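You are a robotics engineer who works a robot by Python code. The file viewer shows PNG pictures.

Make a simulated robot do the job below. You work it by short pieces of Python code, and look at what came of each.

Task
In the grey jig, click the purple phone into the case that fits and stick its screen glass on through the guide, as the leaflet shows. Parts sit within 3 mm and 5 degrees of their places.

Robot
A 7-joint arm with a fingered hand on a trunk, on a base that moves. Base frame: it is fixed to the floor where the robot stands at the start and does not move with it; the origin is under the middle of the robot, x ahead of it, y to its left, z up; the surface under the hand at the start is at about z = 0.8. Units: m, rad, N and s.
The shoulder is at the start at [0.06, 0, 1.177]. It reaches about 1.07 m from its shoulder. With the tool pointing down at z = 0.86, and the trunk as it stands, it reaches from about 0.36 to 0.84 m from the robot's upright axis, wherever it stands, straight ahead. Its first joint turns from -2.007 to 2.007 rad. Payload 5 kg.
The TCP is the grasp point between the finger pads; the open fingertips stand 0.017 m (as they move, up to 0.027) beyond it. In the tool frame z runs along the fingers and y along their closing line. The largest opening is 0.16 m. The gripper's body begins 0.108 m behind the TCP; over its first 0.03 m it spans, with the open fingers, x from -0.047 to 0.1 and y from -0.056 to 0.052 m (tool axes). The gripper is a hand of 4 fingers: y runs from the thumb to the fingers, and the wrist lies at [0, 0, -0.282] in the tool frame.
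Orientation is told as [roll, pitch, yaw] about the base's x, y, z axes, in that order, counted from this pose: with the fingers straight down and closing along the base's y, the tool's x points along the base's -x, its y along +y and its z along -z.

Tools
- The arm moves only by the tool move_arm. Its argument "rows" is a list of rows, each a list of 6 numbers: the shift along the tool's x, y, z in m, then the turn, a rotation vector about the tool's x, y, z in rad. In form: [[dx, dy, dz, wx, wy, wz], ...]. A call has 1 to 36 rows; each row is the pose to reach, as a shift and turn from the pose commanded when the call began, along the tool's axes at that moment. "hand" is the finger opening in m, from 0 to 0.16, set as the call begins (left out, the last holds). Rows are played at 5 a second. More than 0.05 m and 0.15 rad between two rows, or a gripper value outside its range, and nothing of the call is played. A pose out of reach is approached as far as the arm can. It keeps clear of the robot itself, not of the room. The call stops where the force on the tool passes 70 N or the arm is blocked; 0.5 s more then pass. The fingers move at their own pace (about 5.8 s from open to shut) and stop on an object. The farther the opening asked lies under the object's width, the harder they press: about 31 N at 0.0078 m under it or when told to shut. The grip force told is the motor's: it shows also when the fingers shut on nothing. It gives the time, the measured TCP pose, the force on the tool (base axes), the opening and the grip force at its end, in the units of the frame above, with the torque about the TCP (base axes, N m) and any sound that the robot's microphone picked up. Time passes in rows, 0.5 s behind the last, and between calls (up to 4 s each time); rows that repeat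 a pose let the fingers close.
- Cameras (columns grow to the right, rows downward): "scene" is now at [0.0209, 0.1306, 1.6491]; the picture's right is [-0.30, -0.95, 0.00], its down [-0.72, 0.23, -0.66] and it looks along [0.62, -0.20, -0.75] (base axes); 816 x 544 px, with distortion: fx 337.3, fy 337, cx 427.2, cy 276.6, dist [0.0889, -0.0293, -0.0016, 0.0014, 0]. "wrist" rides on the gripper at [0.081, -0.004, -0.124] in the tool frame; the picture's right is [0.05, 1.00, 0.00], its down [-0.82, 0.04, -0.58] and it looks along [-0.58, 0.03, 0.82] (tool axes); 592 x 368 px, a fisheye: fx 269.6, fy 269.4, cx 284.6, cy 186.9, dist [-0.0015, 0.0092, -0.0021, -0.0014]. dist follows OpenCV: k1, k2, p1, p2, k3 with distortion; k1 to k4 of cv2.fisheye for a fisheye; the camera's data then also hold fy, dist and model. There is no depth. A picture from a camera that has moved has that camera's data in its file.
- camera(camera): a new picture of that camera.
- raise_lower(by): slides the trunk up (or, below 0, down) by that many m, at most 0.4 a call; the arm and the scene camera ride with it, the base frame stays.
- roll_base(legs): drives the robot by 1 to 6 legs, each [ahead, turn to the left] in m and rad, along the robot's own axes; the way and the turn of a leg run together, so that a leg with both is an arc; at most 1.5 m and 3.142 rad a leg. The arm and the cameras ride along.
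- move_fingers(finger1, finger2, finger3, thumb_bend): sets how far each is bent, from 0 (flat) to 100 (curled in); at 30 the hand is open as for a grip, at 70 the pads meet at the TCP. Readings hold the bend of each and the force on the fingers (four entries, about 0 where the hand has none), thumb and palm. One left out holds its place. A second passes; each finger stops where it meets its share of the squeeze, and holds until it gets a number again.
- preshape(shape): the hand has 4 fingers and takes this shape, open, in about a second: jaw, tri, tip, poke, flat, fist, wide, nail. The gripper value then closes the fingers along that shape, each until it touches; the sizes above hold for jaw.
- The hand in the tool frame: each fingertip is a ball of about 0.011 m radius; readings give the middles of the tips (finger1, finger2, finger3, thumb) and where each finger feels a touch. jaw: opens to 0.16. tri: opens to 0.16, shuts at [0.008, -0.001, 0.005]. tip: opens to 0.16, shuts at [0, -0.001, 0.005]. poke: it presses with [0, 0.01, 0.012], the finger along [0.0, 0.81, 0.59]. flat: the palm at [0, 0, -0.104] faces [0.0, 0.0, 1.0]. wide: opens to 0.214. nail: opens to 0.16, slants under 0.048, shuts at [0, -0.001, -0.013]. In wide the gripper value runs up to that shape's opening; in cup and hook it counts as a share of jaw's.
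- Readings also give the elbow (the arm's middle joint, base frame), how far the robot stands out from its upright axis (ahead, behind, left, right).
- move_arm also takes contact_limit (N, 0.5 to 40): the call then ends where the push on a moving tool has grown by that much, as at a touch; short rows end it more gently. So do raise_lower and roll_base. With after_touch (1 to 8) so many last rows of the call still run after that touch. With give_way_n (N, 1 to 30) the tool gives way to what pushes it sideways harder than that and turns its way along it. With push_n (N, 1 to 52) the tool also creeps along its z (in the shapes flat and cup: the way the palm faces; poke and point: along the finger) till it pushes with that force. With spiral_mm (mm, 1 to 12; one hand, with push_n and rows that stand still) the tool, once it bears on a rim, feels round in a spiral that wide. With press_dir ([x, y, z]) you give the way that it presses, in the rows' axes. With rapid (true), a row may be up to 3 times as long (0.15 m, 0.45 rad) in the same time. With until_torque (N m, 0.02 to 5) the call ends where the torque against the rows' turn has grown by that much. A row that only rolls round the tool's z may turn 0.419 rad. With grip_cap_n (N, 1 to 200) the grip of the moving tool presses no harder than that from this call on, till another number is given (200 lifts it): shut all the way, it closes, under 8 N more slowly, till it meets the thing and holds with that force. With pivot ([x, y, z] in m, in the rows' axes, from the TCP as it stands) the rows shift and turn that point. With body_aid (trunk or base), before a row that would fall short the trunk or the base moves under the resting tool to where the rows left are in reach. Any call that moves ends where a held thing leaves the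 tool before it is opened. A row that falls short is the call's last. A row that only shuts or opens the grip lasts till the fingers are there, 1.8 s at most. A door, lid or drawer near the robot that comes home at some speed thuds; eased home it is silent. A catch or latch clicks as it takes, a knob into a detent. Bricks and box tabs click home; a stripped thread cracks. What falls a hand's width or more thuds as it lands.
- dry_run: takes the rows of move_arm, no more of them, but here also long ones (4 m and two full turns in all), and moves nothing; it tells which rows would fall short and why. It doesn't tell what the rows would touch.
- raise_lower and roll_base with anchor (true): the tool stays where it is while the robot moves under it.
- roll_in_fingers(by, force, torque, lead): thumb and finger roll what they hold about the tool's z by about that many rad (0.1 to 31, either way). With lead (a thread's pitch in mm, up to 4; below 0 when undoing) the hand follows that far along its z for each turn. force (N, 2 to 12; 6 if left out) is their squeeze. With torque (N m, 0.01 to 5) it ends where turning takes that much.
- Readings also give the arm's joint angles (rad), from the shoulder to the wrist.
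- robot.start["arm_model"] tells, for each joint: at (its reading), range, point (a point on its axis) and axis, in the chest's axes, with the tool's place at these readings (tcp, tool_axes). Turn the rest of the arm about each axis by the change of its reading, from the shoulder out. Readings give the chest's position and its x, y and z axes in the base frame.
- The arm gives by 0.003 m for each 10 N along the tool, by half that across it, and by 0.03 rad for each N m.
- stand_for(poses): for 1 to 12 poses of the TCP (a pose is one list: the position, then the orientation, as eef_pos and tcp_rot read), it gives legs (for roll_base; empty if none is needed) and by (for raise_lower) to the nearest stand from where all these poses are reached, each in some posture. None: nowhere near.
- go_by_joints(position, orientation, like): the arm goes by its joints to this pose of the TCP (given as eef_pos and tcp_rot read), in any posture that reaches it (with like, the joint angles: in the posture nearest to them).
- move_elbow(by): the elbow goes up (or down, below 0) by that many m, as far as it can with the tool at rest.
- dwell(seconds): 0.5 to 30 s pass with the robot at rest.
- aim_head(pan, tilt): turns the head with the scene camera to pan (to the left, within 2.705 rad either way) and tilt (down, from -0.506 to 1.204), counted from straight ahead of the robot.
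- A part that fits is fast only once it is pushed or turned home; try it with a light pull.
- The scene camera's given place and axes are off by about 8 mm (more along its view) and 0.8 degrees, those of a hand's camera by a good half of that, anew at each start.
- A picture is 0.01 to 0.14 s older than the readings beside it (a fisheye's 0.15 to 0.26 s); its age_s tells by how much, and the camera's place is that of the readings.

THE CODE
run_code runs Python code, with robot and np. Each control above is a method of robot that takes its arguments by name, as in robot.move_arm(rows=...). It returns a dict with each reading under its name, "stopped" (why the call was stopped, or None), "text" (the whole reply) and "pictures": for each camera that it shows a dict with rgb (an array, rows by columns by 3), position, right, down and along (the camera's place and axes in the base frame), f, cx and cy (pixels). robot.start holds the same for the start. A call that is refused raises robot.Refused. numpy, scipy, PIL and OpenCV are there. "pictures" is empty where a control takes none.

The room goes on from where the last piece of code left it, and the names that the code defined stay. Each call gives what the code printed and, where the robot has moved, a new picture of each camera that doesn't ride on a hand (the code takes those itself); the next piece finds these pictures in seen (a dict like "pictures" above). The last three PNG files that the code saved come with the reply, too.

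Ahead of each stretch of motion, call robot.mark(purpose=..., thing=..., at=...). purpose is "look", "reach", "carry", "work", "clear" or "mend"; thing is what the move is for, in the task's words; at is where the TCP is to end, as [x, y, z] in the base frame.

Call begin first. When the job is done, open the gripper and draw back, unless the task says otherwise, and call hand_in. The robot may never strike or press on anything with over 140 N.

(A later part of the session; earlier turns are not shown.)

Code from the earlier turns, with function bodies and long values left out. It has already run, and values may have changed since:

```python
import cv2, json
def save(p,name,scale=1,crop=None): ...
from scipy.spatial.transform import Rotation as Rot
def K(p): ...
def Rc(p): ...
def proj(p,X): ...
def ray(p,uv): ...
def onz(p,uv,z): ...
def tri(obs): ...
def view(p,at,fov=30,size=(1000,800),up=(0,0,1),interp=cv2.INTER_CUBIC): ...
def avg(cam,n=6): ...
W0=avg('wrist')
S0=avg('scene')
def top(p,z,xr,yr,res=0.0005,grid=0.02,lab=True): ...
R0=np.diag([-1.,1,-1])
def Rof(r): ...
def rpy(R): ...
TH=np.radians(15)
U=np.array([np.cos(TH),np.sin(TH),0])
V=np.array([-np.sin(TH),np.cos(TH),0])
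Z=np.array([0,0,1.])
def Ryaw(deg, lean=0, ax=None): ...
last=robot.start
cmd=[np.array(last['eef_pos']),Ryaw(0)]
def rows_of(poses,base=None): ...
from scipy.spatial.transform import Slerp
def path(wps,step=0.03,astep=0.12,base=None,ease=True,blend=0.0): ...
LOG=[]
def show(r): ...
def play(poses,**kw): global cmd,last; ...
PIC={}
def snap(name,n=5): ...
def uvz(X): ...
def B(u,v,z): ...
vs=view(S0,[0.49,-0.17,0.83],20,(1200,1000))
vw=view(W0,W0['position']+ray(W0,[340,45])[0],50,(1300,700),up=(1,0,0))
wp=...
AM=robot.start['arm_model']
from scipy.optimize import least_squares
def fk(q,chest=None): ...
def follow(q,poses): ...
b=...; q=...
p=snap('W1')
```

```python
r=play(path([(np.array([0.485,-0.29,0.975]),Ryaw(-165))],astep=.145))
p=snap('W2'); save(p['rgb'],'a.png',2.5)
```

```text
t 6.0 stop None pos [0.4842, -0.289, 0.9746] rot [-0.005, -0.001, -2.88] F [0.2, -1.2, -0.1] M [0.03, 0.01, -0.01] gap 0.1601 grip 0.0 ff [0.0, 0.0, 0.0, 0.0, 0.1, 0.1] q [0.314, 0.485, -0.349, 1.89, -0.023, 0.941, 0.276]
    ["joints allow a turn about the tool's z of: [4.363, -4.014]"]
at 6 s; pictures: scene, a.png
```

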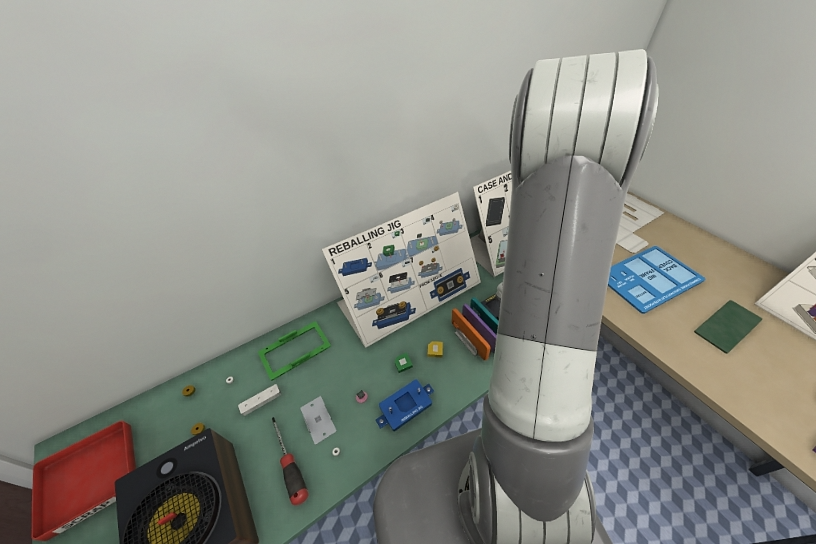

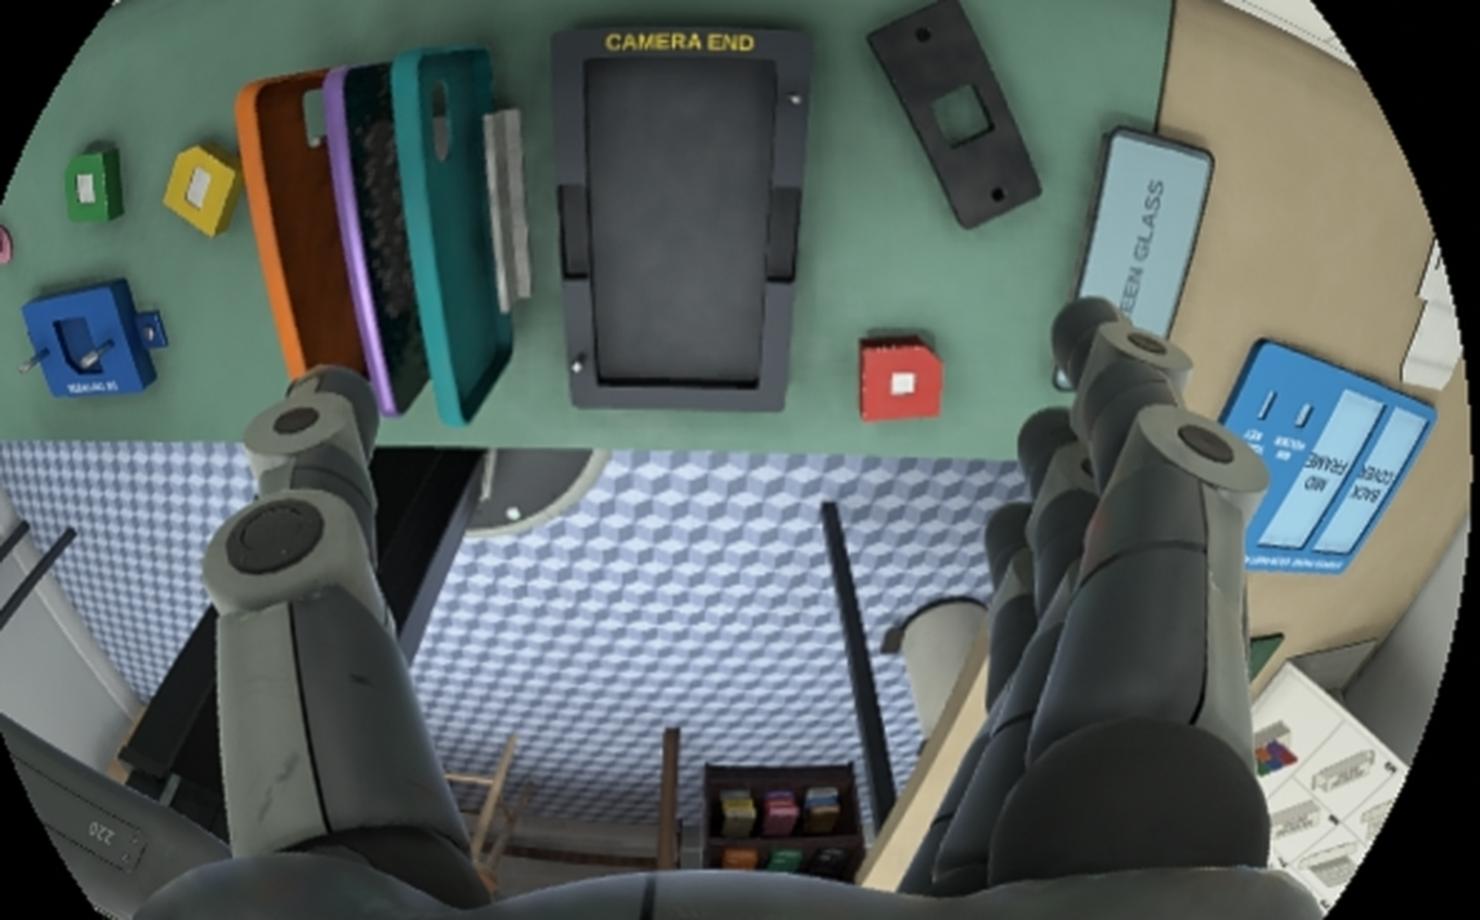

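```python
r=play(path([(B(0.402,-0.365,0.945),Ryaw(-255))],astep=.145))
p=snap('W3'); save(p['rgb'],'a.png',2.5)
```

```text
t 8.8 stop None pos [0.4811, -0.2486, 0.9477] rot [-0.002, -0.004, 1.834] F [0.1, 1.5, -0.4] M [0.02, -0.03, -0.02] gap 0.1601 grip 0.1 ff [0.1, 0.1, 0.0, 0.1, 0.1, 0.0] q [-0.059, 0.579, -0.724, 1.981, 0.305, 0.913, 1.656]
    ["joints allow a turn about the tool's z of: [2.793, -5.76]"]
at 9 s; pictures: scene, a.png
```

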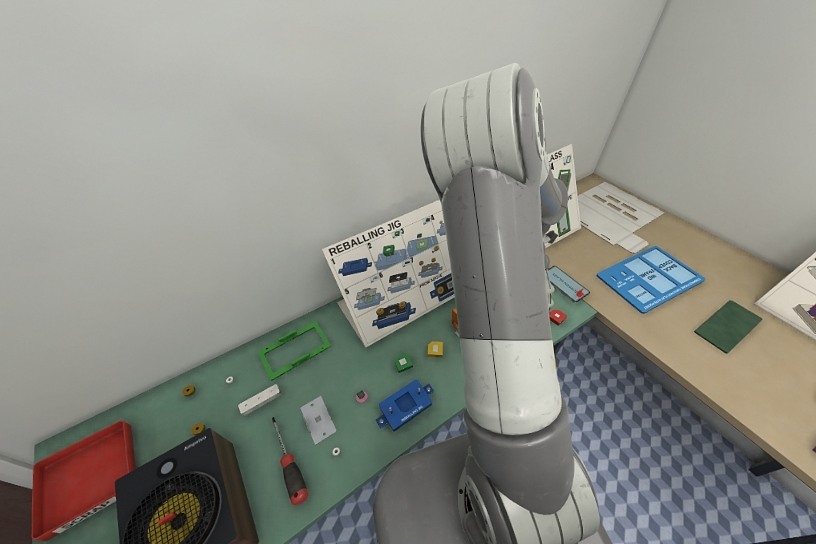

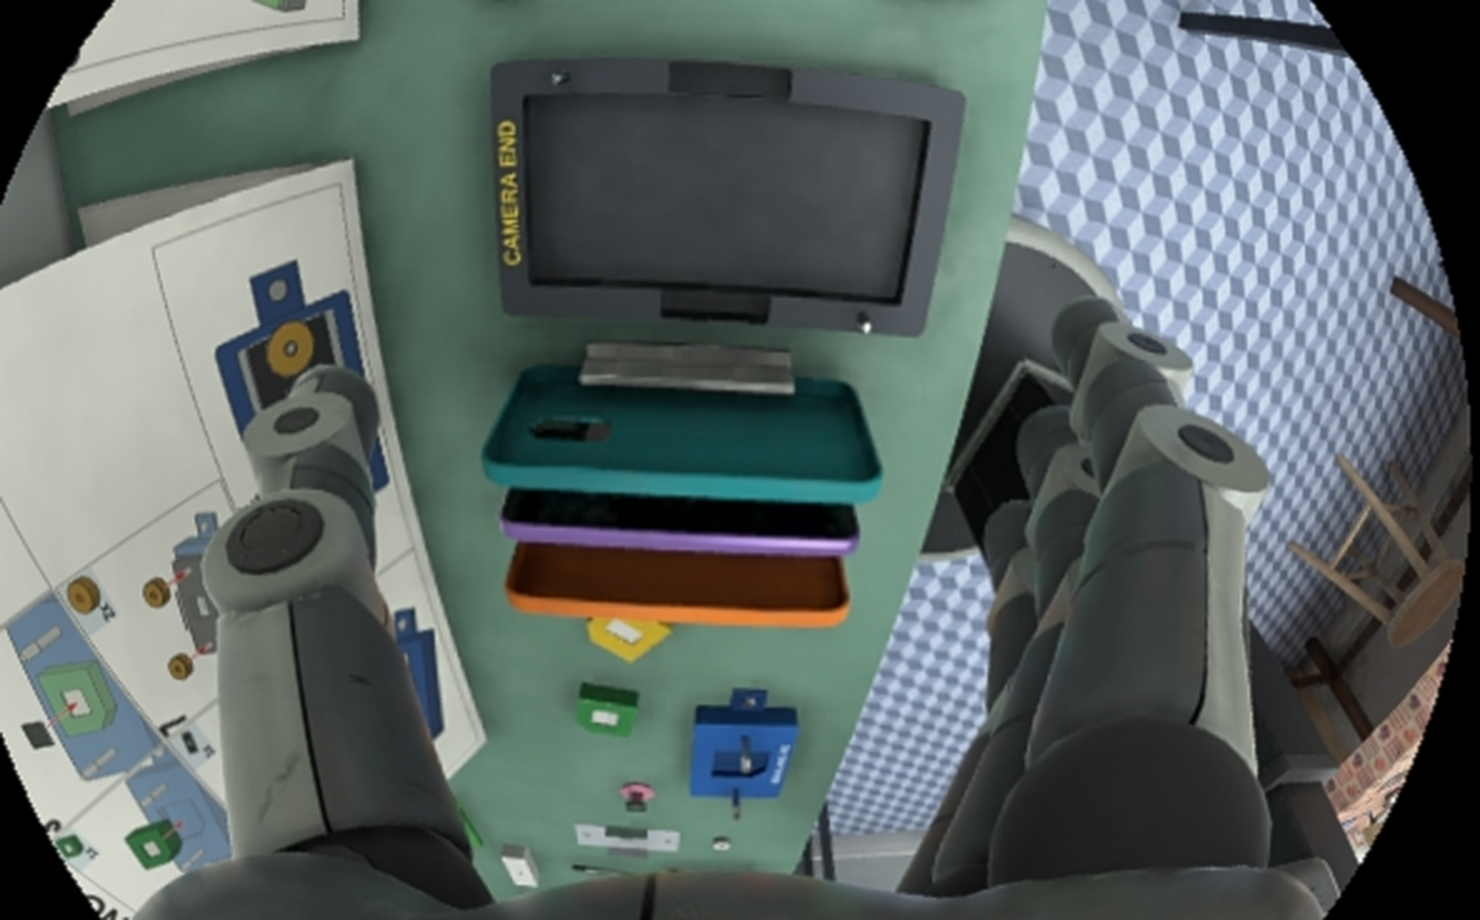

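```python
S1=avg('scene')
for n,p in PIC.items():
    print(n,p['R'].T@(p['position']-p['tcp']),Rot.from_matrix(p['R'].T@Rc(p)).as_rotvec())
for r in [robot.start]+LOG:
    a,b,_=fk(r['joint angles'],np.array(r['chest position'])); print(a-r['eef_pos'],Rot.from_matrix(b@Rof(r).T).as_rotvec(),r['chest position'],r['robot x, y, heading'])
def topb(p,z,ur,vr,res=0.0002,grid=0.01,col=(255,255,255)):
    us=np.arange(ur[1],ur[0],-res); vs_=np.arange(vr[1],vr[0],-res)
    VV,UU=np.meshgrid(vs_,us)
    m=proj(p,UU.reshape(-1,1)*U+VV.reshape(-1,1)*V+z*Z).reshape(*UU.shape,2).astype(np.float32)
    im=cv2.remap(p['rgb'],m[...,0],m[...,1],cv2.INTER_CUBIC).copy()
    if grid:
        ov=im.copy()
        for x in np.arange(np.ceil(ur[0]/grid)*grid,ur[1],grid):
            r=int(round((ur[1]-x)/res)); cv2.line(ov,(0,r),(im.shape[1],r),col,1)
            for I in(im,ov): cv2.putText(I,'%d'%round(x*1000),(2,r-2),0,.38,(255,255,0),1)
        for y in np.arange(np.ceil(vr[0]/grid)*grid,vr[1],grid):
            c=int(round((vr[1]-y)/res)); cv2.line(ov,(c,0),(c,im.shape[0]),col,1)
            for I in(im,ov): cv2.putText(I,'%d'%round(y*1000),(c+2,12),0,.38,(255,255,0),1)
        im=cv2.addWeighted(im,.8,ov,.2,0)
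    return im
ims=[topb(PIC[n],0.815,(0.27,0.57),(-0.68,-0.10),0.0007,0.05) for n in ['W0','W1','W2','W3']]
save(np.vstack([np.hstack(ims[:2]),np.hstack(ims[2:])]),'a.png')
```

```text
W0 [ 0.0819 -0.0042 -0.1237] [-0.4899 -0.4676  1.467 ]
W1 [ 0.0814 -0.0042 -0.124 ] [-0.4916 -0.4649  1.467 ]
W2 [ 0.0812 -0.0045 -0.1239] [-0.491  -0.4648  1.4672]
W3 [ 0.082  -0.005  -0.1224] [-0.4893 -0.4637  1.4699]
[ 0.0011 -0.0007  0.0001] [-0.0005 -0.0016  0.0001] [0.0015, -0.0002, 1.1759] [0.0016, -0.003, -0.0]
[0.0021 0.0002 0.0005] [ 0.0018 -0.0008  0.0015] [0.0016, -0.0003, 1.1759] [0.0016, -0.003, -0.0]
[ 0.0019 -0.0012 -0.0003] [-0.0014 -0.0021  0.0006] [0.0014, -0.0003, 1.1759] [0.0016, -0.003, -0.0]
[ 0.003  -0.0015 -0.0009] [-0.001  -0.0015 -0.0029] [0.0014, -0.0001, 1.1759] [0.0016, -0.003, -0.0]
at 9 s; pictures: a.png
```

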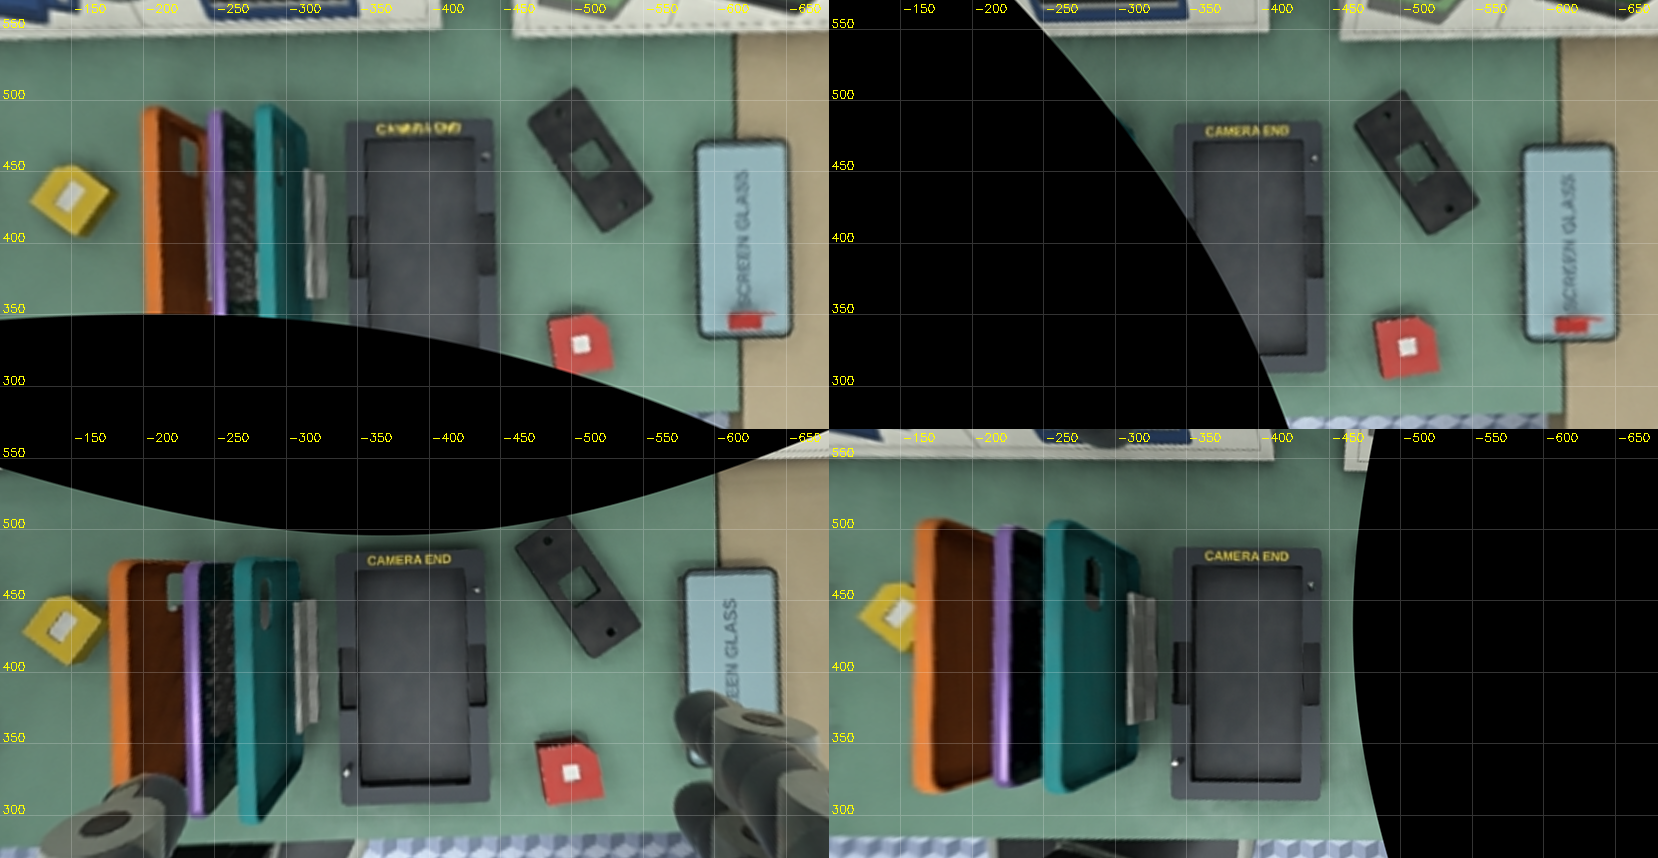

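```python
def q2b(n,px,py,z=0.815):
    ox={'W0':0,'W1':829,'W2':0,'W3':829}[n]; oy={'W0':0,'W1':0,'W2':429,'W3':429}[n]
    return proj(PIC[n],B(0.57-(py-oy)*0.0007,-0.10-(px-ox)*0.0007,z))[0]
F={'text':dict(W0=(418,129),W1=(1247,131),W2=(409,560),W3=(1246,556)),
 'win':dict(W0=(590,159),W1=(1416,162),W2=(578,586)),
 'red':dict(W0=(581,344),W1=(1407,347),W2=(571,773)),
 'yel':dict(W0=(70,195),W2=(63,626),W3=(900,612)),
 'lf1':dict(W0=(441,35),W1=(1255,32),W3=(1273,461)),
 'lf2':dict(W0=(513,37),W1=(1340,40),W3=(1345,471)),
 'gl':dict(W0=(741,200),W1=(1568,205),W2=(731,629)),
 'pFL':dict(W0=(365,139),W1=(1193,141),W2=(355,571),W3=(1192,566)),
 'pFR':dict(W0=(476,137),W1=(1305,139),W2=(467,568),W3=(1302,565)),
 'pNR':dict(W1=(1307,355),W2=(471,784),W3=(1302,782)),
 'pNL':dict(W2=(359,787),W3=(1191,783)),
}
OBS={k:{n:q2b(n,*xy) for n,xy in d.items()} for k,d in F.items()}
OBS['grn']=dict(W0=np.array([1225,135])/2.5,W2=np.array([86,188])/2.5,W3=np.array([604,717])/2.5)
HE=np.zeros(6)
def cal(p,he=None):
    he=HE if he is None else he
    q=dict(p); Rr=Rot.from_matrix(Rc(p)).as_matrix(); R=Rr@Rot.from_rotvec(he[3:]).as_matrix()
    q['position']=p['position']+Rr@he[:3]; q['right'],q['down'],q['along']=R.T; return q
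def BA(OBS,verbose=True):
    ks=list(OBS); X0=np.array([tri([(cal(PIC[n]),uv) for n,uv in OBS[k].items()])[0] for k in ks])
    def res(x):
        he=x[:6]; X=x[6:].reshape(-1,3); C={n:cal(p,he) for n,p in PIC.items()}
        e=[(proj(C[n],X[i])[0]-uv)/0.25 for i,k in enumerate(ks) for n,uv in OBS[k].items()]
        return np.r_[np.concatenate(e),he[:3]/0.004,he[3:]/0.008]
    s=least_squares(res,np.r_[HE,X0.ravel()],loss='soft_l1',x_scale=0.001)
    cov=np.linalg.inv(s.jac.T@s.jac)
    if verbose: print('he',s.x[:6],'sd',np.sqrt(np.diag(cov))[:6],'rms',np.sqrt(np.mean(s.fun[:-6]**2))*.25)
    return s.x[:6],dict(zip(ks,s.x[6:].reshape(-1,3)))
HE,PT=BA(OBS)
SZ=dict(text=(.008,.034),win=(.02,.02),red=(.011,.011),yel=(.012,.012),grn=(.011,.011),lf1=(.012,.012),lf2=(.012,.012),gl=(.03,.012))
def patch(p,X,h,res=0.0003):
    c=uvz(X); im=topb(p,c[2],(c[0]-h[0]+1e-6,c[0]+h[0]),(c[1]-h[1]+1e-6,c[1]+h[1]),res,0)
    return cv2.cvtColor(im,cv2.COLOR_RGB2GRAY).astype(np.float32)
def refine(keys=None):
    for k in keys or OBS:
        X=PT[k]; h=SZ.get(k,(.009,.009)); ns=list(OBS[k]); C={n:cal(PIC[n]) for n in ns}
        ds={n:np.linalg.norm(X-C[n]['position']) for n in ns}; ref=min(ns,key=ds.get)
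        T=patch(C[ref],X,h); OBS[k][ref]=proj(C[ref],X)[0]
        for n in ns:
            if n==ref: continue
            I=patch(C[n],X,(h[0]+.003,h[1]+.003)); sg=max(.3,np.sqrt(ds[n]**2-ds[ref]**2)/270/.0003*.7)
            Tb=cv2.GaussianBlur(T,(0,0),sg); M=np.float32([[1,0,10],[0,1,10]])
            try:
                cc,M=cv2.findTransformECC(Tb,I,M,cv2.MOTION_TRANSLATION,(3,100,1e-5),None,3)
                if cc>.8: OBS[k][n]=proj(C[n],X-U*(M[1,2]-10)*.0003-V*(M[0,2]-10)*.0003)[0]
                else: print('low',k,n,cc)
            except cv2.error: print('fail',k,n)
for it in range(3):
    refine(); HE,PT=BA(OBS)
for k in PT: print(k,uvz(PT[k]),{n:tuple(np.round(proj(cal(PIC[n]),PT[k])[0]-uv,2).tolist()) for n,uv in OBS[k].items()})
print('cam in tool',np.mean([p['R'].T@(cal(p)['position']-p['tcp']) for p in PIC.values()],0))
```

```text
he [ 0.002  -0.0019 -0.0015 -0.0066  0.0265 -0.0461] sd [0.0005 0.0027 0.0037 0.0019 0.0034 0.005 ] rms 1.0920620741235838
he [ 0.0017  0.0004  0.     -0.0002  0.0336 -0.0566] sd [0.0005 0.0024 0.0033 0.0023 0.0034 0.0048] rms 1.0016074609076622
he [ 0.0017  0.0004  0.     -0.0002  0.0336 -0.0564] sd [0.0005 0.0024 0.0033 0.0023 0.0034 0.0049] rms 0.995582258472639
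he [ 0.0017  0.0003 -0.     -0.0003  0.0336 -0.0563] sd [0.0005 0.0024 0.0033 0.0023 0.0034 0.0049] rms 0.980824614479221
text [ 0.4776 -0.3849  0.8143] {'W0': (-0.42, -0.37), 'W1': (0.04, -0.29), 'W2': (0.3, -0.11), 'W3': (-0.08, 0.25)}
win [ 0.4664 -0.5111  0.8004] {'W0': (0.02, -0.3), 'W1': (0.13, 0.04), 'W2': (0.07, -0.02)}
red [ 0.3333 -0.5099  0.8106] {'W0': (-0.15, -0.23), 'W1': (0.32, 0.28), 'W2': (-0.19, 0.05)}
yel [ 0.4157 -0.1466  0.814 ] {'W0': (-0.06, 0.13), 'W2': (0.07, -0.23), 'W3': (4.55, 0.24)}
lf1 [ 0.5542 -0.3964  0.7946] {'W0': (-0.8, 0.11), 'W1': (0.18, 0.19), 'W3': (0.45, 0.23)}
lf2 [ 0.558  -0.4513  0.7828] {'W0': (-1.29, -0.03), 'W1': (0.14, 0.24), 'W3': (0.15, 0.3)}
gl [ 0.4426 -0.6193  0.8074] {'W0': (-0.12, -0.33), 'W1': (0.76, 0.12), 'W2': (-0.04, 0.04)}
pFL [ 0.4668 -0.3478  0.8169] {'W0': (-0.59, -0.12), 'W1': (0.25, -0.11), 'W2': (0.32, -0.12), 'W3': (0.1, 0.37)}
pFR [ 0.4754 -0.4255  0.8122] {'W0': (-0.29, -0.87), 'W1': (-0.03, -0.82), 'W2': (0.26, -0.08), 'W3': (-0.24, 0.15)}
pNR [ 0.3285 -0.445   0.819 ] {'W1': (-0.1, -0.15), 'W2': (-0.42, 0.87), 'W3': (-1.19, -2.72)}
pNL [ 0.3201 -0.3645  0.8228] {'W2': (-1.26, 0.44), 'W3': (-0.17, -0.86)}
grn [ 0.4229 -0.0545  0.815 ] {'W0': (0.03, 0.2), 'W2': (0.3, -0.19), 'W3': (5.71, 0.62)}
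cam in tool [ 0.0814 -0.0028 -0.1237]
at 9 s; pictures: none, as the robot has not moved
```

```python
DP={}
def calp(n): return cal(PIC[n],HE+DP.get(n,0))
def BA(OBS,verbose=True,sp=0.0007,sr=0.003):
    ks=list(OBS); ns=sorted({n for k in ks for n in OBS[k]}); m=len(ns)
    X0=np.array([tri([(PIC[n],uv) for n,uv in OBS[k].items()])[0] for k in ks])
    def res(x):
        he=x[:6]; D=x[6:6+6*m].reshape(m,6); X=x[6+6*m:].reshape(-1,3); C={n:cal(PIC[n],he+D[j]) for j,n in enumerate(ns)}
        e=[(proj(C[n],X[i])[0]-uv)/0.2 for i,k in enumerate(ks) for n,uv in OBS[k].items()]
        return np.r_[np.concatenate(e),he[:3]/0.004,he[3:]/0.008,(D/np.array([sp]*3+[sr]*3)).ravel()]
    s=least_squares(res,np.r_[np.zeros(6+6*m),X0.ravel()],method='lm')
    cov=np.linalg.inv(s.jac.T@s.jac)
    D=dict(zip(ns,s.x[6:6+6*m].reshape(m,6)))
    if verbose: print('he',s.x[:6],'sd',np.sqrt(np.diag(cov))[:6],'rms',np.sqrt(np.mean(s.fun[:-6-6*m]**2))*.2)
    return s.x[:6],dict(zip(ks,s.x[6+6*m:].reshape(-1,3))),D
def refine(keys=None):
    for k in keys or OBS:
        X=PT[k]; h=SZ.get(k,(.009,.009)); ns=list(OBS[k]); C={n:calp(n) for n in ns}
        ds={n:np.linalg.norm(X-C[n]['position']) for n in ns}; ref=min(ns,key=ds.get)
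        T=patch(C[ref],X,h); OBS[k][ref]=proj(C[ref],X)[0]
        for n in ns:
            if n==ref: continue
            I=patch(C[n],X,(h[0]+.003,h[1]+.003)); sg=max(.3,np.sqrt(ds[n]**2-ds[ref]**2)/270/.0003*.7)
            Tb=cv2.GaussianBlur(T,(0,0),sg); M=np.float32([[1,0,10],[0,1,10]])
            try:
                cc,M=cv2.findTransformECC(Tb,I,M,cv2.MOTION_TRANSLATION,(3,100,1e-5),None,3)
                if cc>.8: OBS[k][n]=proj(C[n],X-U*(M[1,2]-10)*.0003-V*(M[0,2]-10)*.0003)[0]
                else: print('low',k,n,cc)
            except cv2.error: print('fail',k,n)
OBS={k:{n:q2b(n,*xy) for n,xy in d.items()} for k,d in F.items()}
OBS['grn']=dict(W0=np.array([1225,135])/2.5,W2=np.array([86,188])/2.5,W3=np.array([604,717])/2.5)
HE,PT,DP=BA(OBS)
for it in range(3):
    refine(); HE,PT,DP=BA(OBS)
print(DP)
for k in PT: print(k,uvz(PT[k]),{n:tuple(np.round(proj(calp(n),PT[k])[0]-uv,2).tolist()) for n,uv in OBS[k].items()})
```

```text
he [ 0.0015 -0.003  -0.0024 -0.0087  0.0102 -0.013 ] sd [0.0007 0.0024 0.0033 0.0021 0.0048 0.0062] rms 0.49593002048033635
he [ 0.0035 -0.0004 -0.0004  0.0005  0.0006 -0.0079] sd [0.0008 0.0024 0.0033 0.0023 0.0049 0.0063] rms 0.11419512574461801
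he [ 0.0036 -0.0004 -0.0003  0.0006  0.0004 -0.0078] sd [0.0008 0.0024 0.0033 0.0023 0.0049 0.0063] rms 0.11418235234513177
he [ 0.0036 -0.0004 -0.0004  0.0006  0.0004 -0.0078] sd [0.0008 0.0024 0.0033 0.0023 0.0049 0.0063] rms 0.11407736666557251
{'W0': array([ 0.0002, -0.0003,  0.0002,  0.0019, -0.0036,  0.0073]), 'W1': array([-0.0003, -0.0001, -0.0008,  0.0007, -0.0025,  0.0011]), 'W2': array([ 0.0009,  0.0003, -0.    , -0.0015, -0.0032,  0.0088]), 'W3': array([-0.0007,  0.    ,  0.0006, -0.0011,  0.0093, -0.0183])}
text [ 0.4792 -0.39    0.815 ] {'W0': (0.0, -0.09), 'W1': (-0.02, -0.04), 'W2': (-0.02, 0.02), 'W3': (-0.1, -0.05)}
win [ 0.4595 -0.5134  0.8012] {'W0': (0.19, 0.07), 'W1': (-0.23, 0.14), 'W2': (-0.06, -0.04)}
red [ 0.327  -0.5045  0.8112] {'W0': (-0.1, -0.04), 'W1': (0.09, 0.03), 'W2': (-0.06, 0.03)}
yel [ 0.4328 -0.1449  0.8122] {'W0': (-0.02, 0.13), 'W2': (-0.02, -0.02), 'W3': (0.13, -0.0)}
lf1 [ 0.5499 -0.4052  0.8052] {'W0': (0.19, -0.04), 'W1': (-0.07, 0.07), 'W3': (-0.02, -0.05)}
lf2 [ 0.5477 -0.458   0.8017] {'W0': (0.06, 0.03), 'W1': (0.0, 0.2), 'W3': (0.11, 0.08)}
gl [ 0.4283 -0.6194  0.8091] {'W0': (-0.11, 0.06), 'W1': (0.08, 0.05), 'W2': (-0.12, 0.06)}
pFL [ 0.4716 -0.3518  0.8147] {'W0': (-0.29, -0.19), 'W1': (0.03, -0.07), 'W2': (-0.06, -0.04), 'W3': (-0.11, 0.05)}
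pFR [ 0.4738 -0.4296  0.8152] {'W0': (0.06, -0.19), 'W1': (0.13, -0.24), 'W2': (0.3, -0.04), 'W3': (-0.04, 0.05)}
pNR [ 0.3231 -0.4334  0.8167] {'W1': (-0.06, -0.14), 'W2': (-0.01, 0.14), 'W3': (-0.16, -0.11)}
pNL [ 0.3191 -0.3561  0.8161] {'W2': (0.05, -0.05), 'W3': (0.03, 0.05)}
grn [ 0.4468 -0.0512  0.8133] {'W0': (-0.03, 0.3), 'W2': (-0.02, -0.04), 'W3': (0.31, -0.01)}
at 9 s; pictures: none, as the robot has not moved
```

```python
r=robot.camera(camera='wrist'); print(r.keys(), r['text']); p=r['pictures']['wrist']
print({k:v for k,v in p.items() if k!='rgb'}); print({k:v for k,v in PIC['W3'].items() if k!='rgb'})
g=lambda p:cv2.cvtColor(p['rgb'],cv2.COLOR_RGB2GRAY).astype(np.float32)
print(cv2.phaseCorrelate(g(p)[10:250,180:400],g(PIC['W3'])[10:250,180:400]))
print(cv2.phaseCorrelate(g(S0)[300:540,20:420],g(S1)[300:540,20:420]))
for n,p in PIC.items():
    print(n,np.degrees(np.arctan2(p['along'][1],p['along'][0])),np.degrees(np.arcsin(p['along'][2])),np.degrees(np.arcsin(p['right'][2])),p['age_s'])
```

```text
dict_keys(['stopped', 'text', 'taken', 'pictures']) taken
{'position': array([ 0.5072, -0.327 ,  1.0698]), 'right': array([-0.9515, -0.3077, -0.0009]), 'down': array([-0.2515,  0.7762,  0.5781]), 'along': array([-0.1772,  0.5503, -0.8159]), 'f': 269.6, 'cx': 284.6, 'cy': 186.9, 'fy': 269.4, 'dist': array([-0.0015,  0.0092, -0.0021, -0.0014]), 'model': 'fisheye', 'age_s': 0.214}
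{'position': array([ 0.5072, -0.327 ,  1.0698]), 'right': array([-0.9515, -0.3077, -0.0009]), 'down': array([-0.2515,  0.7762,  0.5781]), 'along': array([-0.1772,  0.5503, -0.8159]), 'f': 269.6, 'cx': 284.6, 'cy': 186.9, 'fy': 269.4, 'dist': array([-0.0015,  0.0092, -0.0021, -0.0014]), 'model': 'fisheye', 'age_s': 0.214, 'tcp': array([ 0.4811, -0.2486,  0.9477]), 'R': array([[ 0.2602, -0.9656,  0.0009],
       [-0.9656, -0.2602,  0.0044],
       [-0.004 , -0.002 , -1.    ]]), 'tips': array([[ 0.0291,  0.0901,  0.0053],
       [ 0.0007,  0.0901,  0.0064],
       [-0.0306,  0.0896,  0.0062],
       [ 0.0001, -0.0922,  0.0037]]), 'cmd': [array([ 0.4828, -0.2485,  0.945 ]), array([[ 0.2588, -0.9659,  0.    ],
       [-0.9659, -0.2588, -0.    ],
       [ 0.    ,  0.    , -1.    ]])]}
((0.4754186868660497, -0.00471233388914527), 0.9978871780324865)
((-0.0028853061842255556, -0.017049889465738488), 0.9912692921360334)
W0 2.902596418603022 -54.78560007088452 -0.022918312416387955 0.217
W1 -47.30408294868737 -54.76573258291388 -0.10313245881512706 0.214
W2 -162.3812645988106 -54.74587484370903 -0.23491335415568612 0.202
W3 107.84887929228086 -54.6764492870591 -0.051566208523213836 0.214
at 9 s; pictures: none, as the robot has not moved
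```

```python
def rest(t=0.5):
    global last
    last=robot.dwell(seconds=t); LOG.append(last); show(last); return last
print(last['text'])
rest()
old=PIC['W3']; p=snap('W3')
print(p['position'],old['position'],np.degrees(np.arctan2(p['along'][1],p['along'][0])))
DP['W3']=np.array([0,0,0,0,-.003,.008])
for it in range(3):
    refine(); HE,PT,DP=BA(OBS)
print(DP)
for k in PT: print(k,uvz(PT[k]),{n:tuple(np.round(proj(calp(n),PT[k])[0]-uv,2).tolist()) for n,uv in OBS[k].items()})
```

```text
time_s: 8.8
eef_pos: [0.4811, -0.2486, 0.9477]
tcp_rot: [-0.002, -0.004, 1.834]
contact_force: [0.1, 1.5, -0.4]
moment: [0.02, -0.03, -0.02]
finger_gap: 0.1601
grasp_force: 0.1
shape: jaw
bend: [30.0, 30.0, 30.0, 30.0]
finger forces: [0.1, 0.1, 0.0, 0.1, 0.1, 0.0]
fingertips: [[0.0291, 0.0901, 0.0053], [0.0007, 0.0901, 0.0064], [-0.0306, 0.0896, 0.0062], [0.0001, -0.0922, 0.0037]]
joint angles: [-0.059, 0.579, -0.724, 1.981, 0.305, 0.913, 1.656]
elbow: [0.2996, -0.0126, 1.4831]
joints allow a turn about the tool's z of: [2.793, -5.76]
trunk travel left (down, up): [-0.786, 0.204]
robot x, y, heading: [0.0016, -0.003, -0.0]
stands out: [0.59, 0.302, 0.345, 0.354]
chest position: [0.0014, -0.0001, 1.1759]
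chest axes: [[1.0, 0.0, 0.0], [0.0, 1.0, 0.0], [0.0, 0.0, 1.0]]
head pan, tilt: [-0.309, 0.855]
t 9.3 stop None pos [0.481, -0.2486, 0.9476] rot [-0.002, -0.004, 1.835] F [-0.4, -0.1, -0.6] M [-0.02, 0.02, -0.02] gap 0.1601 grip 0.1 ff [0.0, 0.0, 0.0, 0.0, 0.1, 0.0] q [-0.059, 0.579, -0.723, 1.981, 0.304, 0.913, 1.655]
    ['mean force: [-0.06, -0.36, 0.02]']
[ 0.507  -0.3277  1.0699] [ 0.5072 -0.327   1.0698] 107.8346875990061
he [ 0.0041  0.0006  0.0004  0.0027 -0.0006 -0.0067] sd [0.0008 0.0024 0.0033 0.0023 0.0049 0.0063] rms 0.10347931358353131
he [ 0.0041  0.0006  0.0004  0.0027 -0.0007 -0.0066] sd [0.0008 0.0024 0.0033 0.0023 0.0049 0.0063] rms 0.10391238239951384
he [ 0.0041  0.0006  0.0004  0.0027 -0.0007 -0.0067] sd [0.0008 0.0024 0.0033 0.0023 0.0049 0.0063] rms 0.10416624817637264
{'W0': array([ 0.0001, -0.0002,  0.0003,  0.0009, -0.0006,  0.001 ]), 'W1': array([-0.0003,  0.    , -0.0007,  0.0004,  0.0006, -0.0033]), 'W2': array([ 0.0007,  0.0001, -0.0001,  0.0004,  0.0002,  0.0023]), 'W3': array([-0.0004,  0.0001,  0.0005, -0.0013, -0.0004, -0.0009])}
text [ 0.4783 -0.3888  0.818 ] {'W0': (-0.09, 0.05), 'W1': (0.02, -0.05), 'W2': (-0.03, 0.01), 'W3': (0.0, -0.01)}
win [ 0.4605 -0.5128  0.8026] {'W0': (0.18, 0.07), 'W1': (-0.21, 0.09), 'W2': (-0.02, -0.04)}
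red [ 0.3281 -0.5047  0.8114] {'W0': (-0.12, -0.03), 'W1': (0.1, 0.01), 'W2': (-0.06, 0.03)}
yel [ 0.4318 -0.1458  0.8136] {'W0': (-0.07, 0.06), 'W2': (-0.08, -0.03), 'W3': (0.09, -0.02)}
lf1 [ 0.5475 -0.4041  0.8108] {'W0': (0.19, -0.1), 'W1': (-0.09, -0.09), 'W3': (-0.15, -0.13)}
lf2 [ 0.5444 -0.4549  0.8078] {'W0': (0.05, 0.04), 'W1': (0.0, 0.31), 'W3': (0.18, 0.14)}
gl [ 0.4296 -0.6189  0.8093] {'W0': (-0.09, -0.05), 'W1': (0.13, 0.03), 'W2': (-0.04, 0.04)}
pFL [ 0.471  -0.3507  0.8171] {'W0': (-0.33, -0.08), 'W1': (-0.0, -0.15), 'W2': (-0.04, -0.07), 'W3': (-0.08, 0.08)}
pFR [ 0.4731 -0.4284  0.8189] {'W0': (0.25, -0.06), 'W1': (0.17, -0.14), 'W2': (0.15, 0.06), 'W3': (0.0, -0.14)}
pNR [ 0.3241 -0.4324  0.8168] {'W1': (-0.13, -0.02), 'W2': (0.06, 0.01), 'W3': (-0.11, 0.07)}
pNL [ 0.3196 -0.356   0.8177] {'W2': (0.05, -0.04), 'W3': (0.03, 0.04)}
grn [ 0.4448 -0.0524  0.8144] {'W0': (0.04, 0.1), 'W2': (0.03, 0.03), 'W3': (0.05, -0.02)}
at 9 s; pictures: scene
```

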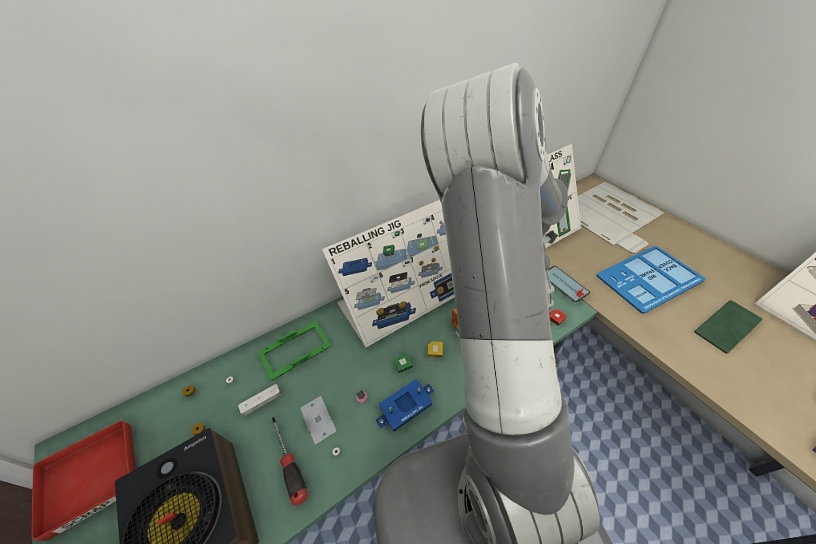

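```python
def plane(p,O,e1,e2,r1,r2,res=0.0002,grid=0.01,gain=1.0):
    # picture right = e1 from r1[0]..r1[1]; up = e2
    a=np.arange(r1[0],r1[1],res); b=np.arange(r2[1],r2[0],-res); A,Bb=np.meshgrid(a,b)
    m=proj(p,O+A.reshape(-1,1)*e1+Bb.reshape(-1,1)*e2).reshape(*A.shape,2).astype(np.float32)
    im=cv2.remap(p['rgb'],m[...,0],m[...,1],cv2.INTER_CUBIC)
    im=(255*(im/255.)**(1/gain)).astype(np.uint8)
    if grid:
        ov=im.copy()
        for x in np.arange(np.ceil(r2[0]/grid)*grid,r2[1],grid):
            r=int(round((r2[1]-x)/res)); cv2.line(ov,(0,r),(im.shape[1],r),(255,255,255),1)
            for I in(im,ov): cv2.putText(I,'%d'%round(x*1000),(2,r-2),0,.38,(255,255,0),1)
        for y in np.arange(np.ceil(r1[0]/grid)*grid,r1[1],grid):
            c=int(round((y-r1[0])/res)); cv2.line(ov,(c,0),(c,im.shape[0]),(255,255,255),1)
            for I in(im,ov): cv2.putText(I,'%d'%round(y*1000),(c+2,12),0,.38,(255,255,0),1)
        im=cv2.addWeighted(im,.82,ov,.18,0)
    return im
C2,C3,C0,C1=calp('W2'),calp('W3'),calp('W0'),calp('W1')
ims=[plane(C,0.877*Z,U,V,(0.315,0.49),(-0.325,-0.225),0.0002) for C in (C0,C2,C3,S0)]
save(np.vstack([np.hstack(ims[:2]),np.hstack(ims[2:])]),'a.png')
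ims=[plane(C,0.8175*Z,U,V,(0.30,0.495),(-0.452,-0.33),0.00022,gain=1.6) for C in (C0,C1,C2,C3)]
save(np.vstack([np.hstack(ims[:2]),np.hstack(ims[2:])]),'b.png')
def draw(p,curves,sc=3,crop=None,gain=1.0):
    im=cv2.resize(p['rgb'],None,fx=sc,fy=sc,interpolation=cv2.INTER_CUBIC); im=(255*(im/255.)**(1/gain)).astype(np.uint8)
    for X,col in curves:
        uv=(proj(p,X)+.5)*sc-.5
        cv2.polylines(im,[np.round(uv*16).astype(np.int32)],False,col,1,cv2.LINE_AA,4)
    if crop: im=im[int(crop[1]*sc):int(crop[3]*sc),int(crop[0]*sc):int(crop[2]*sc)]
    return im
def ball(p,c,r=0.011):
    d=c-p['position']; L=np.linalg.norm(d); d=d/L; a=np.cross(d,[.3,.5,.8]); a/=np.linalg.norm(a); b=np.cross(d,a); t=np.linspace(0,2*np.pi,40)[:,None]
    return c+r/np.sqrt(1-r*r/L/L)*(a*np.cos(t)+b*np.sin(t))
tips=np.array([[.03,.09,.0065],[0,.09,.0065],[-.03,.09,.0065],[0,-.0922,.0037]])
save(draw(C3,[(ball(C3,C3['tcp']+C3['R']@t),(255,255,0)) for t in tips],4,(80,100,520,260),1.5),'c.png')
```

```text
at 9 s; pictures: a.png, b.png, c.png
```

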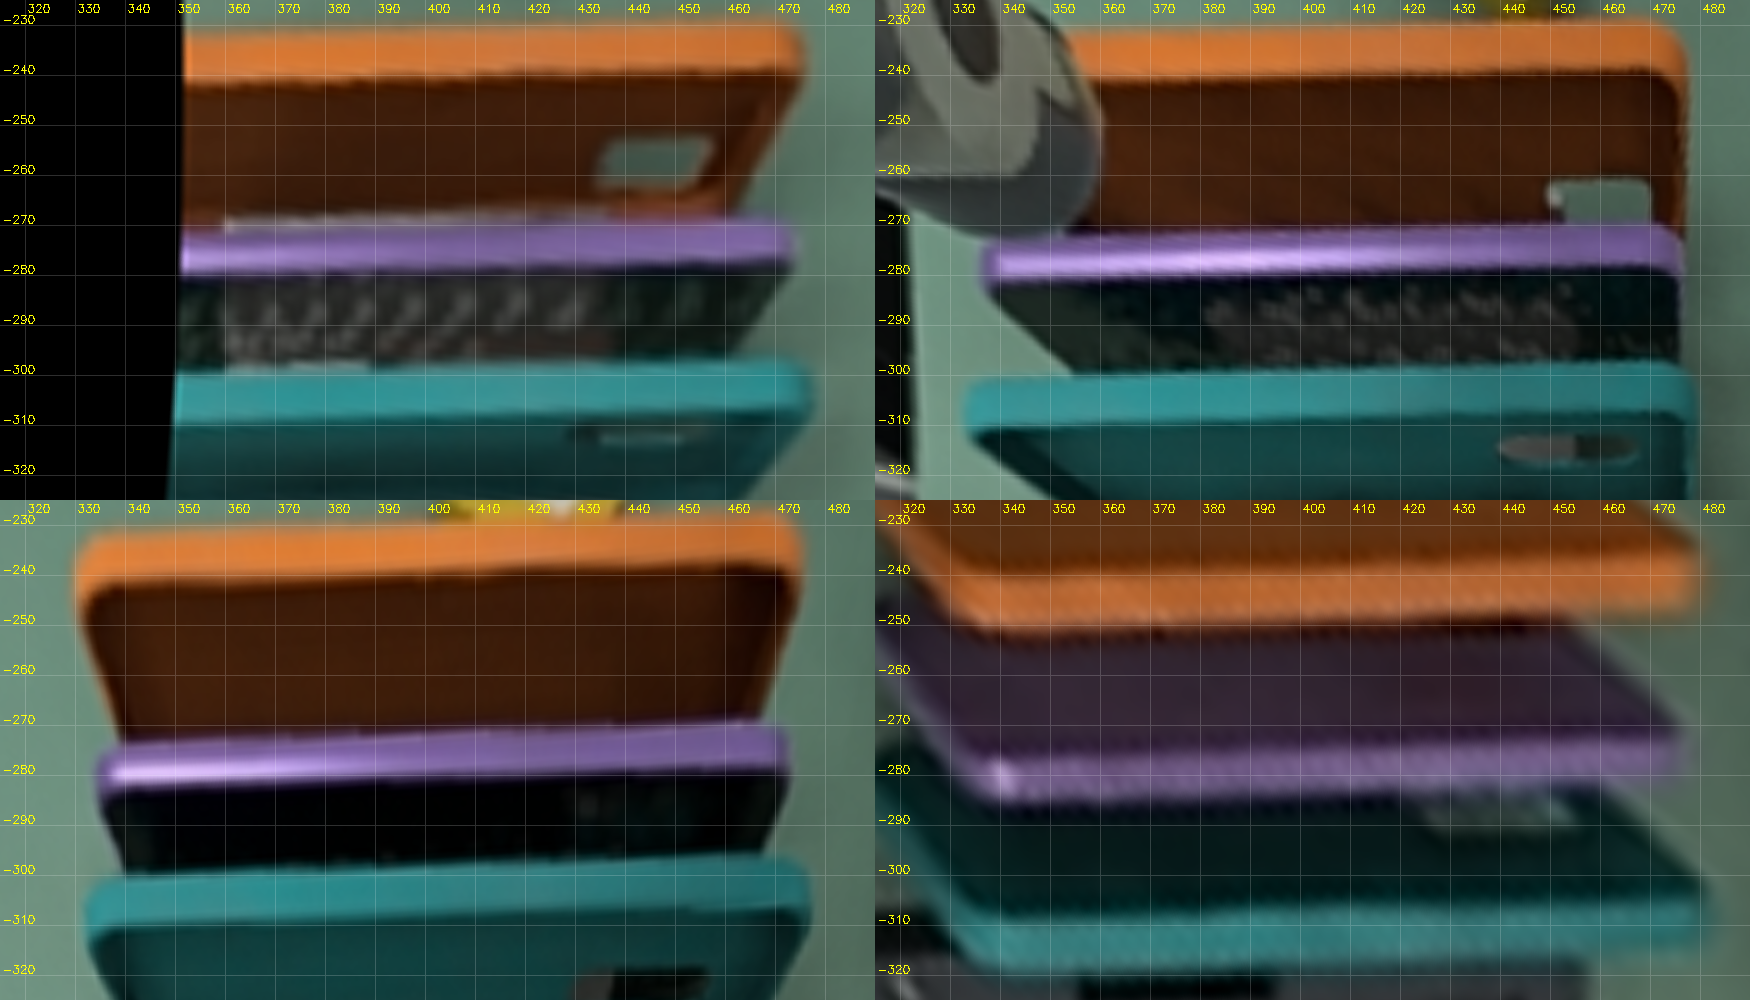

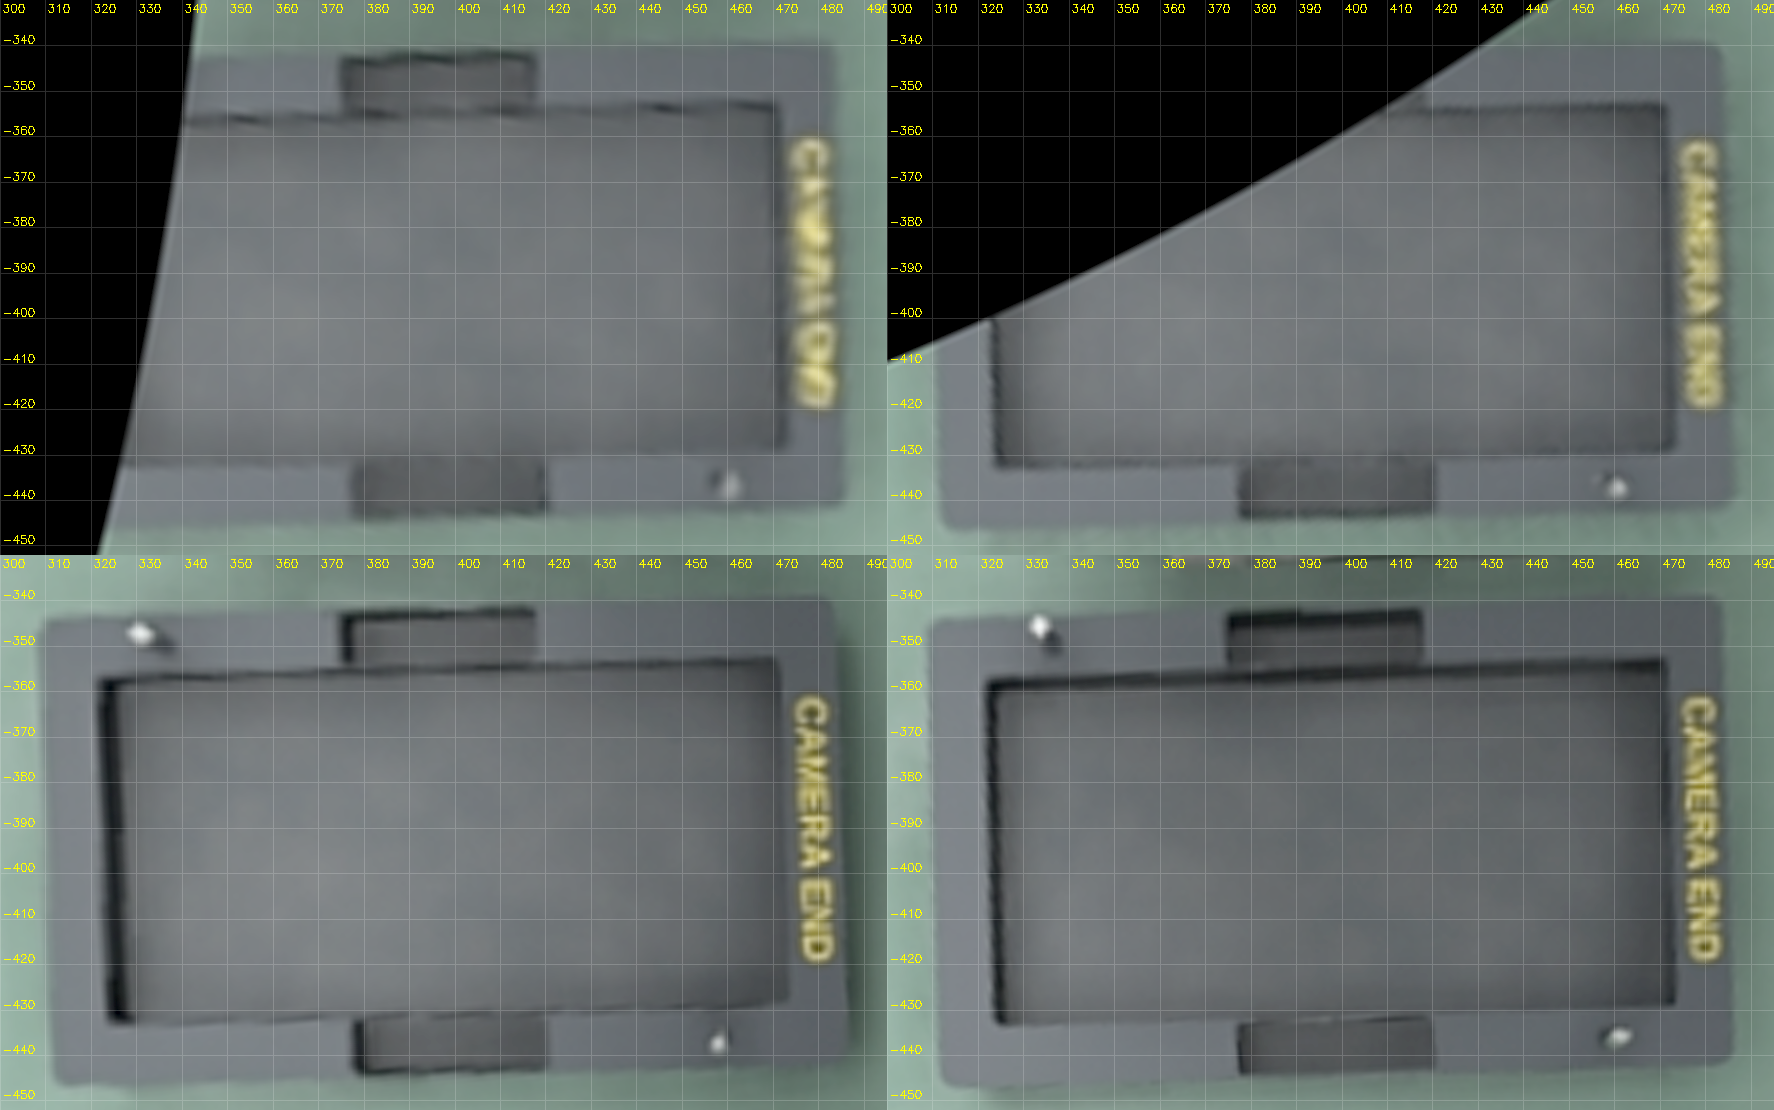

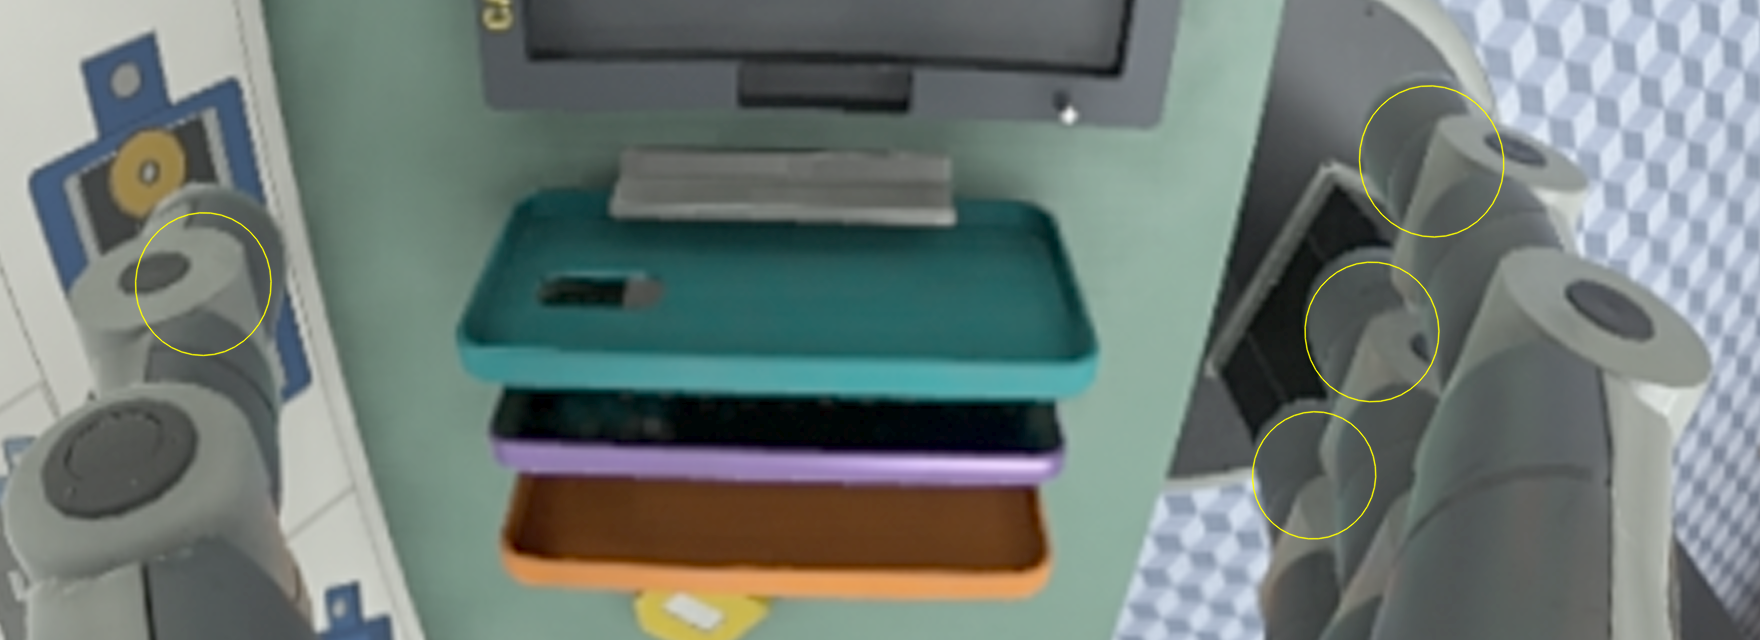

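```python
def tool_pt(p,uv,x):
    d=p['R'].T@ray(p,uv)[0]; o=p['R'].T@(p['position']-p['tcp']); return o+d*(x-o[0])/d[0]
for n,uv,x in [('pip',(1207,443),.043),('dip',(1147,343),.042),('tpip',(275,538),.015),('tdip',(295,420),.014)]:
    print(n,tool_pt(C3,np.array(uv)/2.5,x))
robot.mark(purpose='reach',thing='orange case',at=list(map(float,B(0.403,-0.2365,0.861))))
last=robot.preshape(shape='tip'); show(last); print(last['fingertips'],last['bend'])
p=avg('wrist'); save(p,'a.png',2.5)
```

```text
pip [ 0.043   0.0728 -0.0547]
dip [ 0.042   0.0869 -0.0156]
tpip [ 0.015  -0.0683 -0.053 ]
tdip [ 0.014  -0.0858 -0.0158]
t 10.2 stop None pos [0.481, -0.2487, 0.9477] rot [-0.001, -0.002, 1.837] F [-0.1, 0.6, -0.1] M [-0.05, 0.01, -0.01] gap 0.1601 grip 0.1 ff [0.0, 0.1, 0.1, 0.0, 0.1, 0.1] q [-0.059, 0.579, -0.723, 1.981, 0.304, 0.913, 1.655]
[[0.0304, 0.123, -0.0127], [0.0007, 0.0901, 0.0064], [-0.03, 0.1235, -0.0135], [-0.0005, -0.0927, 0.0046]] [4.0, 30.0, 4.0, 27.0]
at 10 s; pictures: scene, a.png
```

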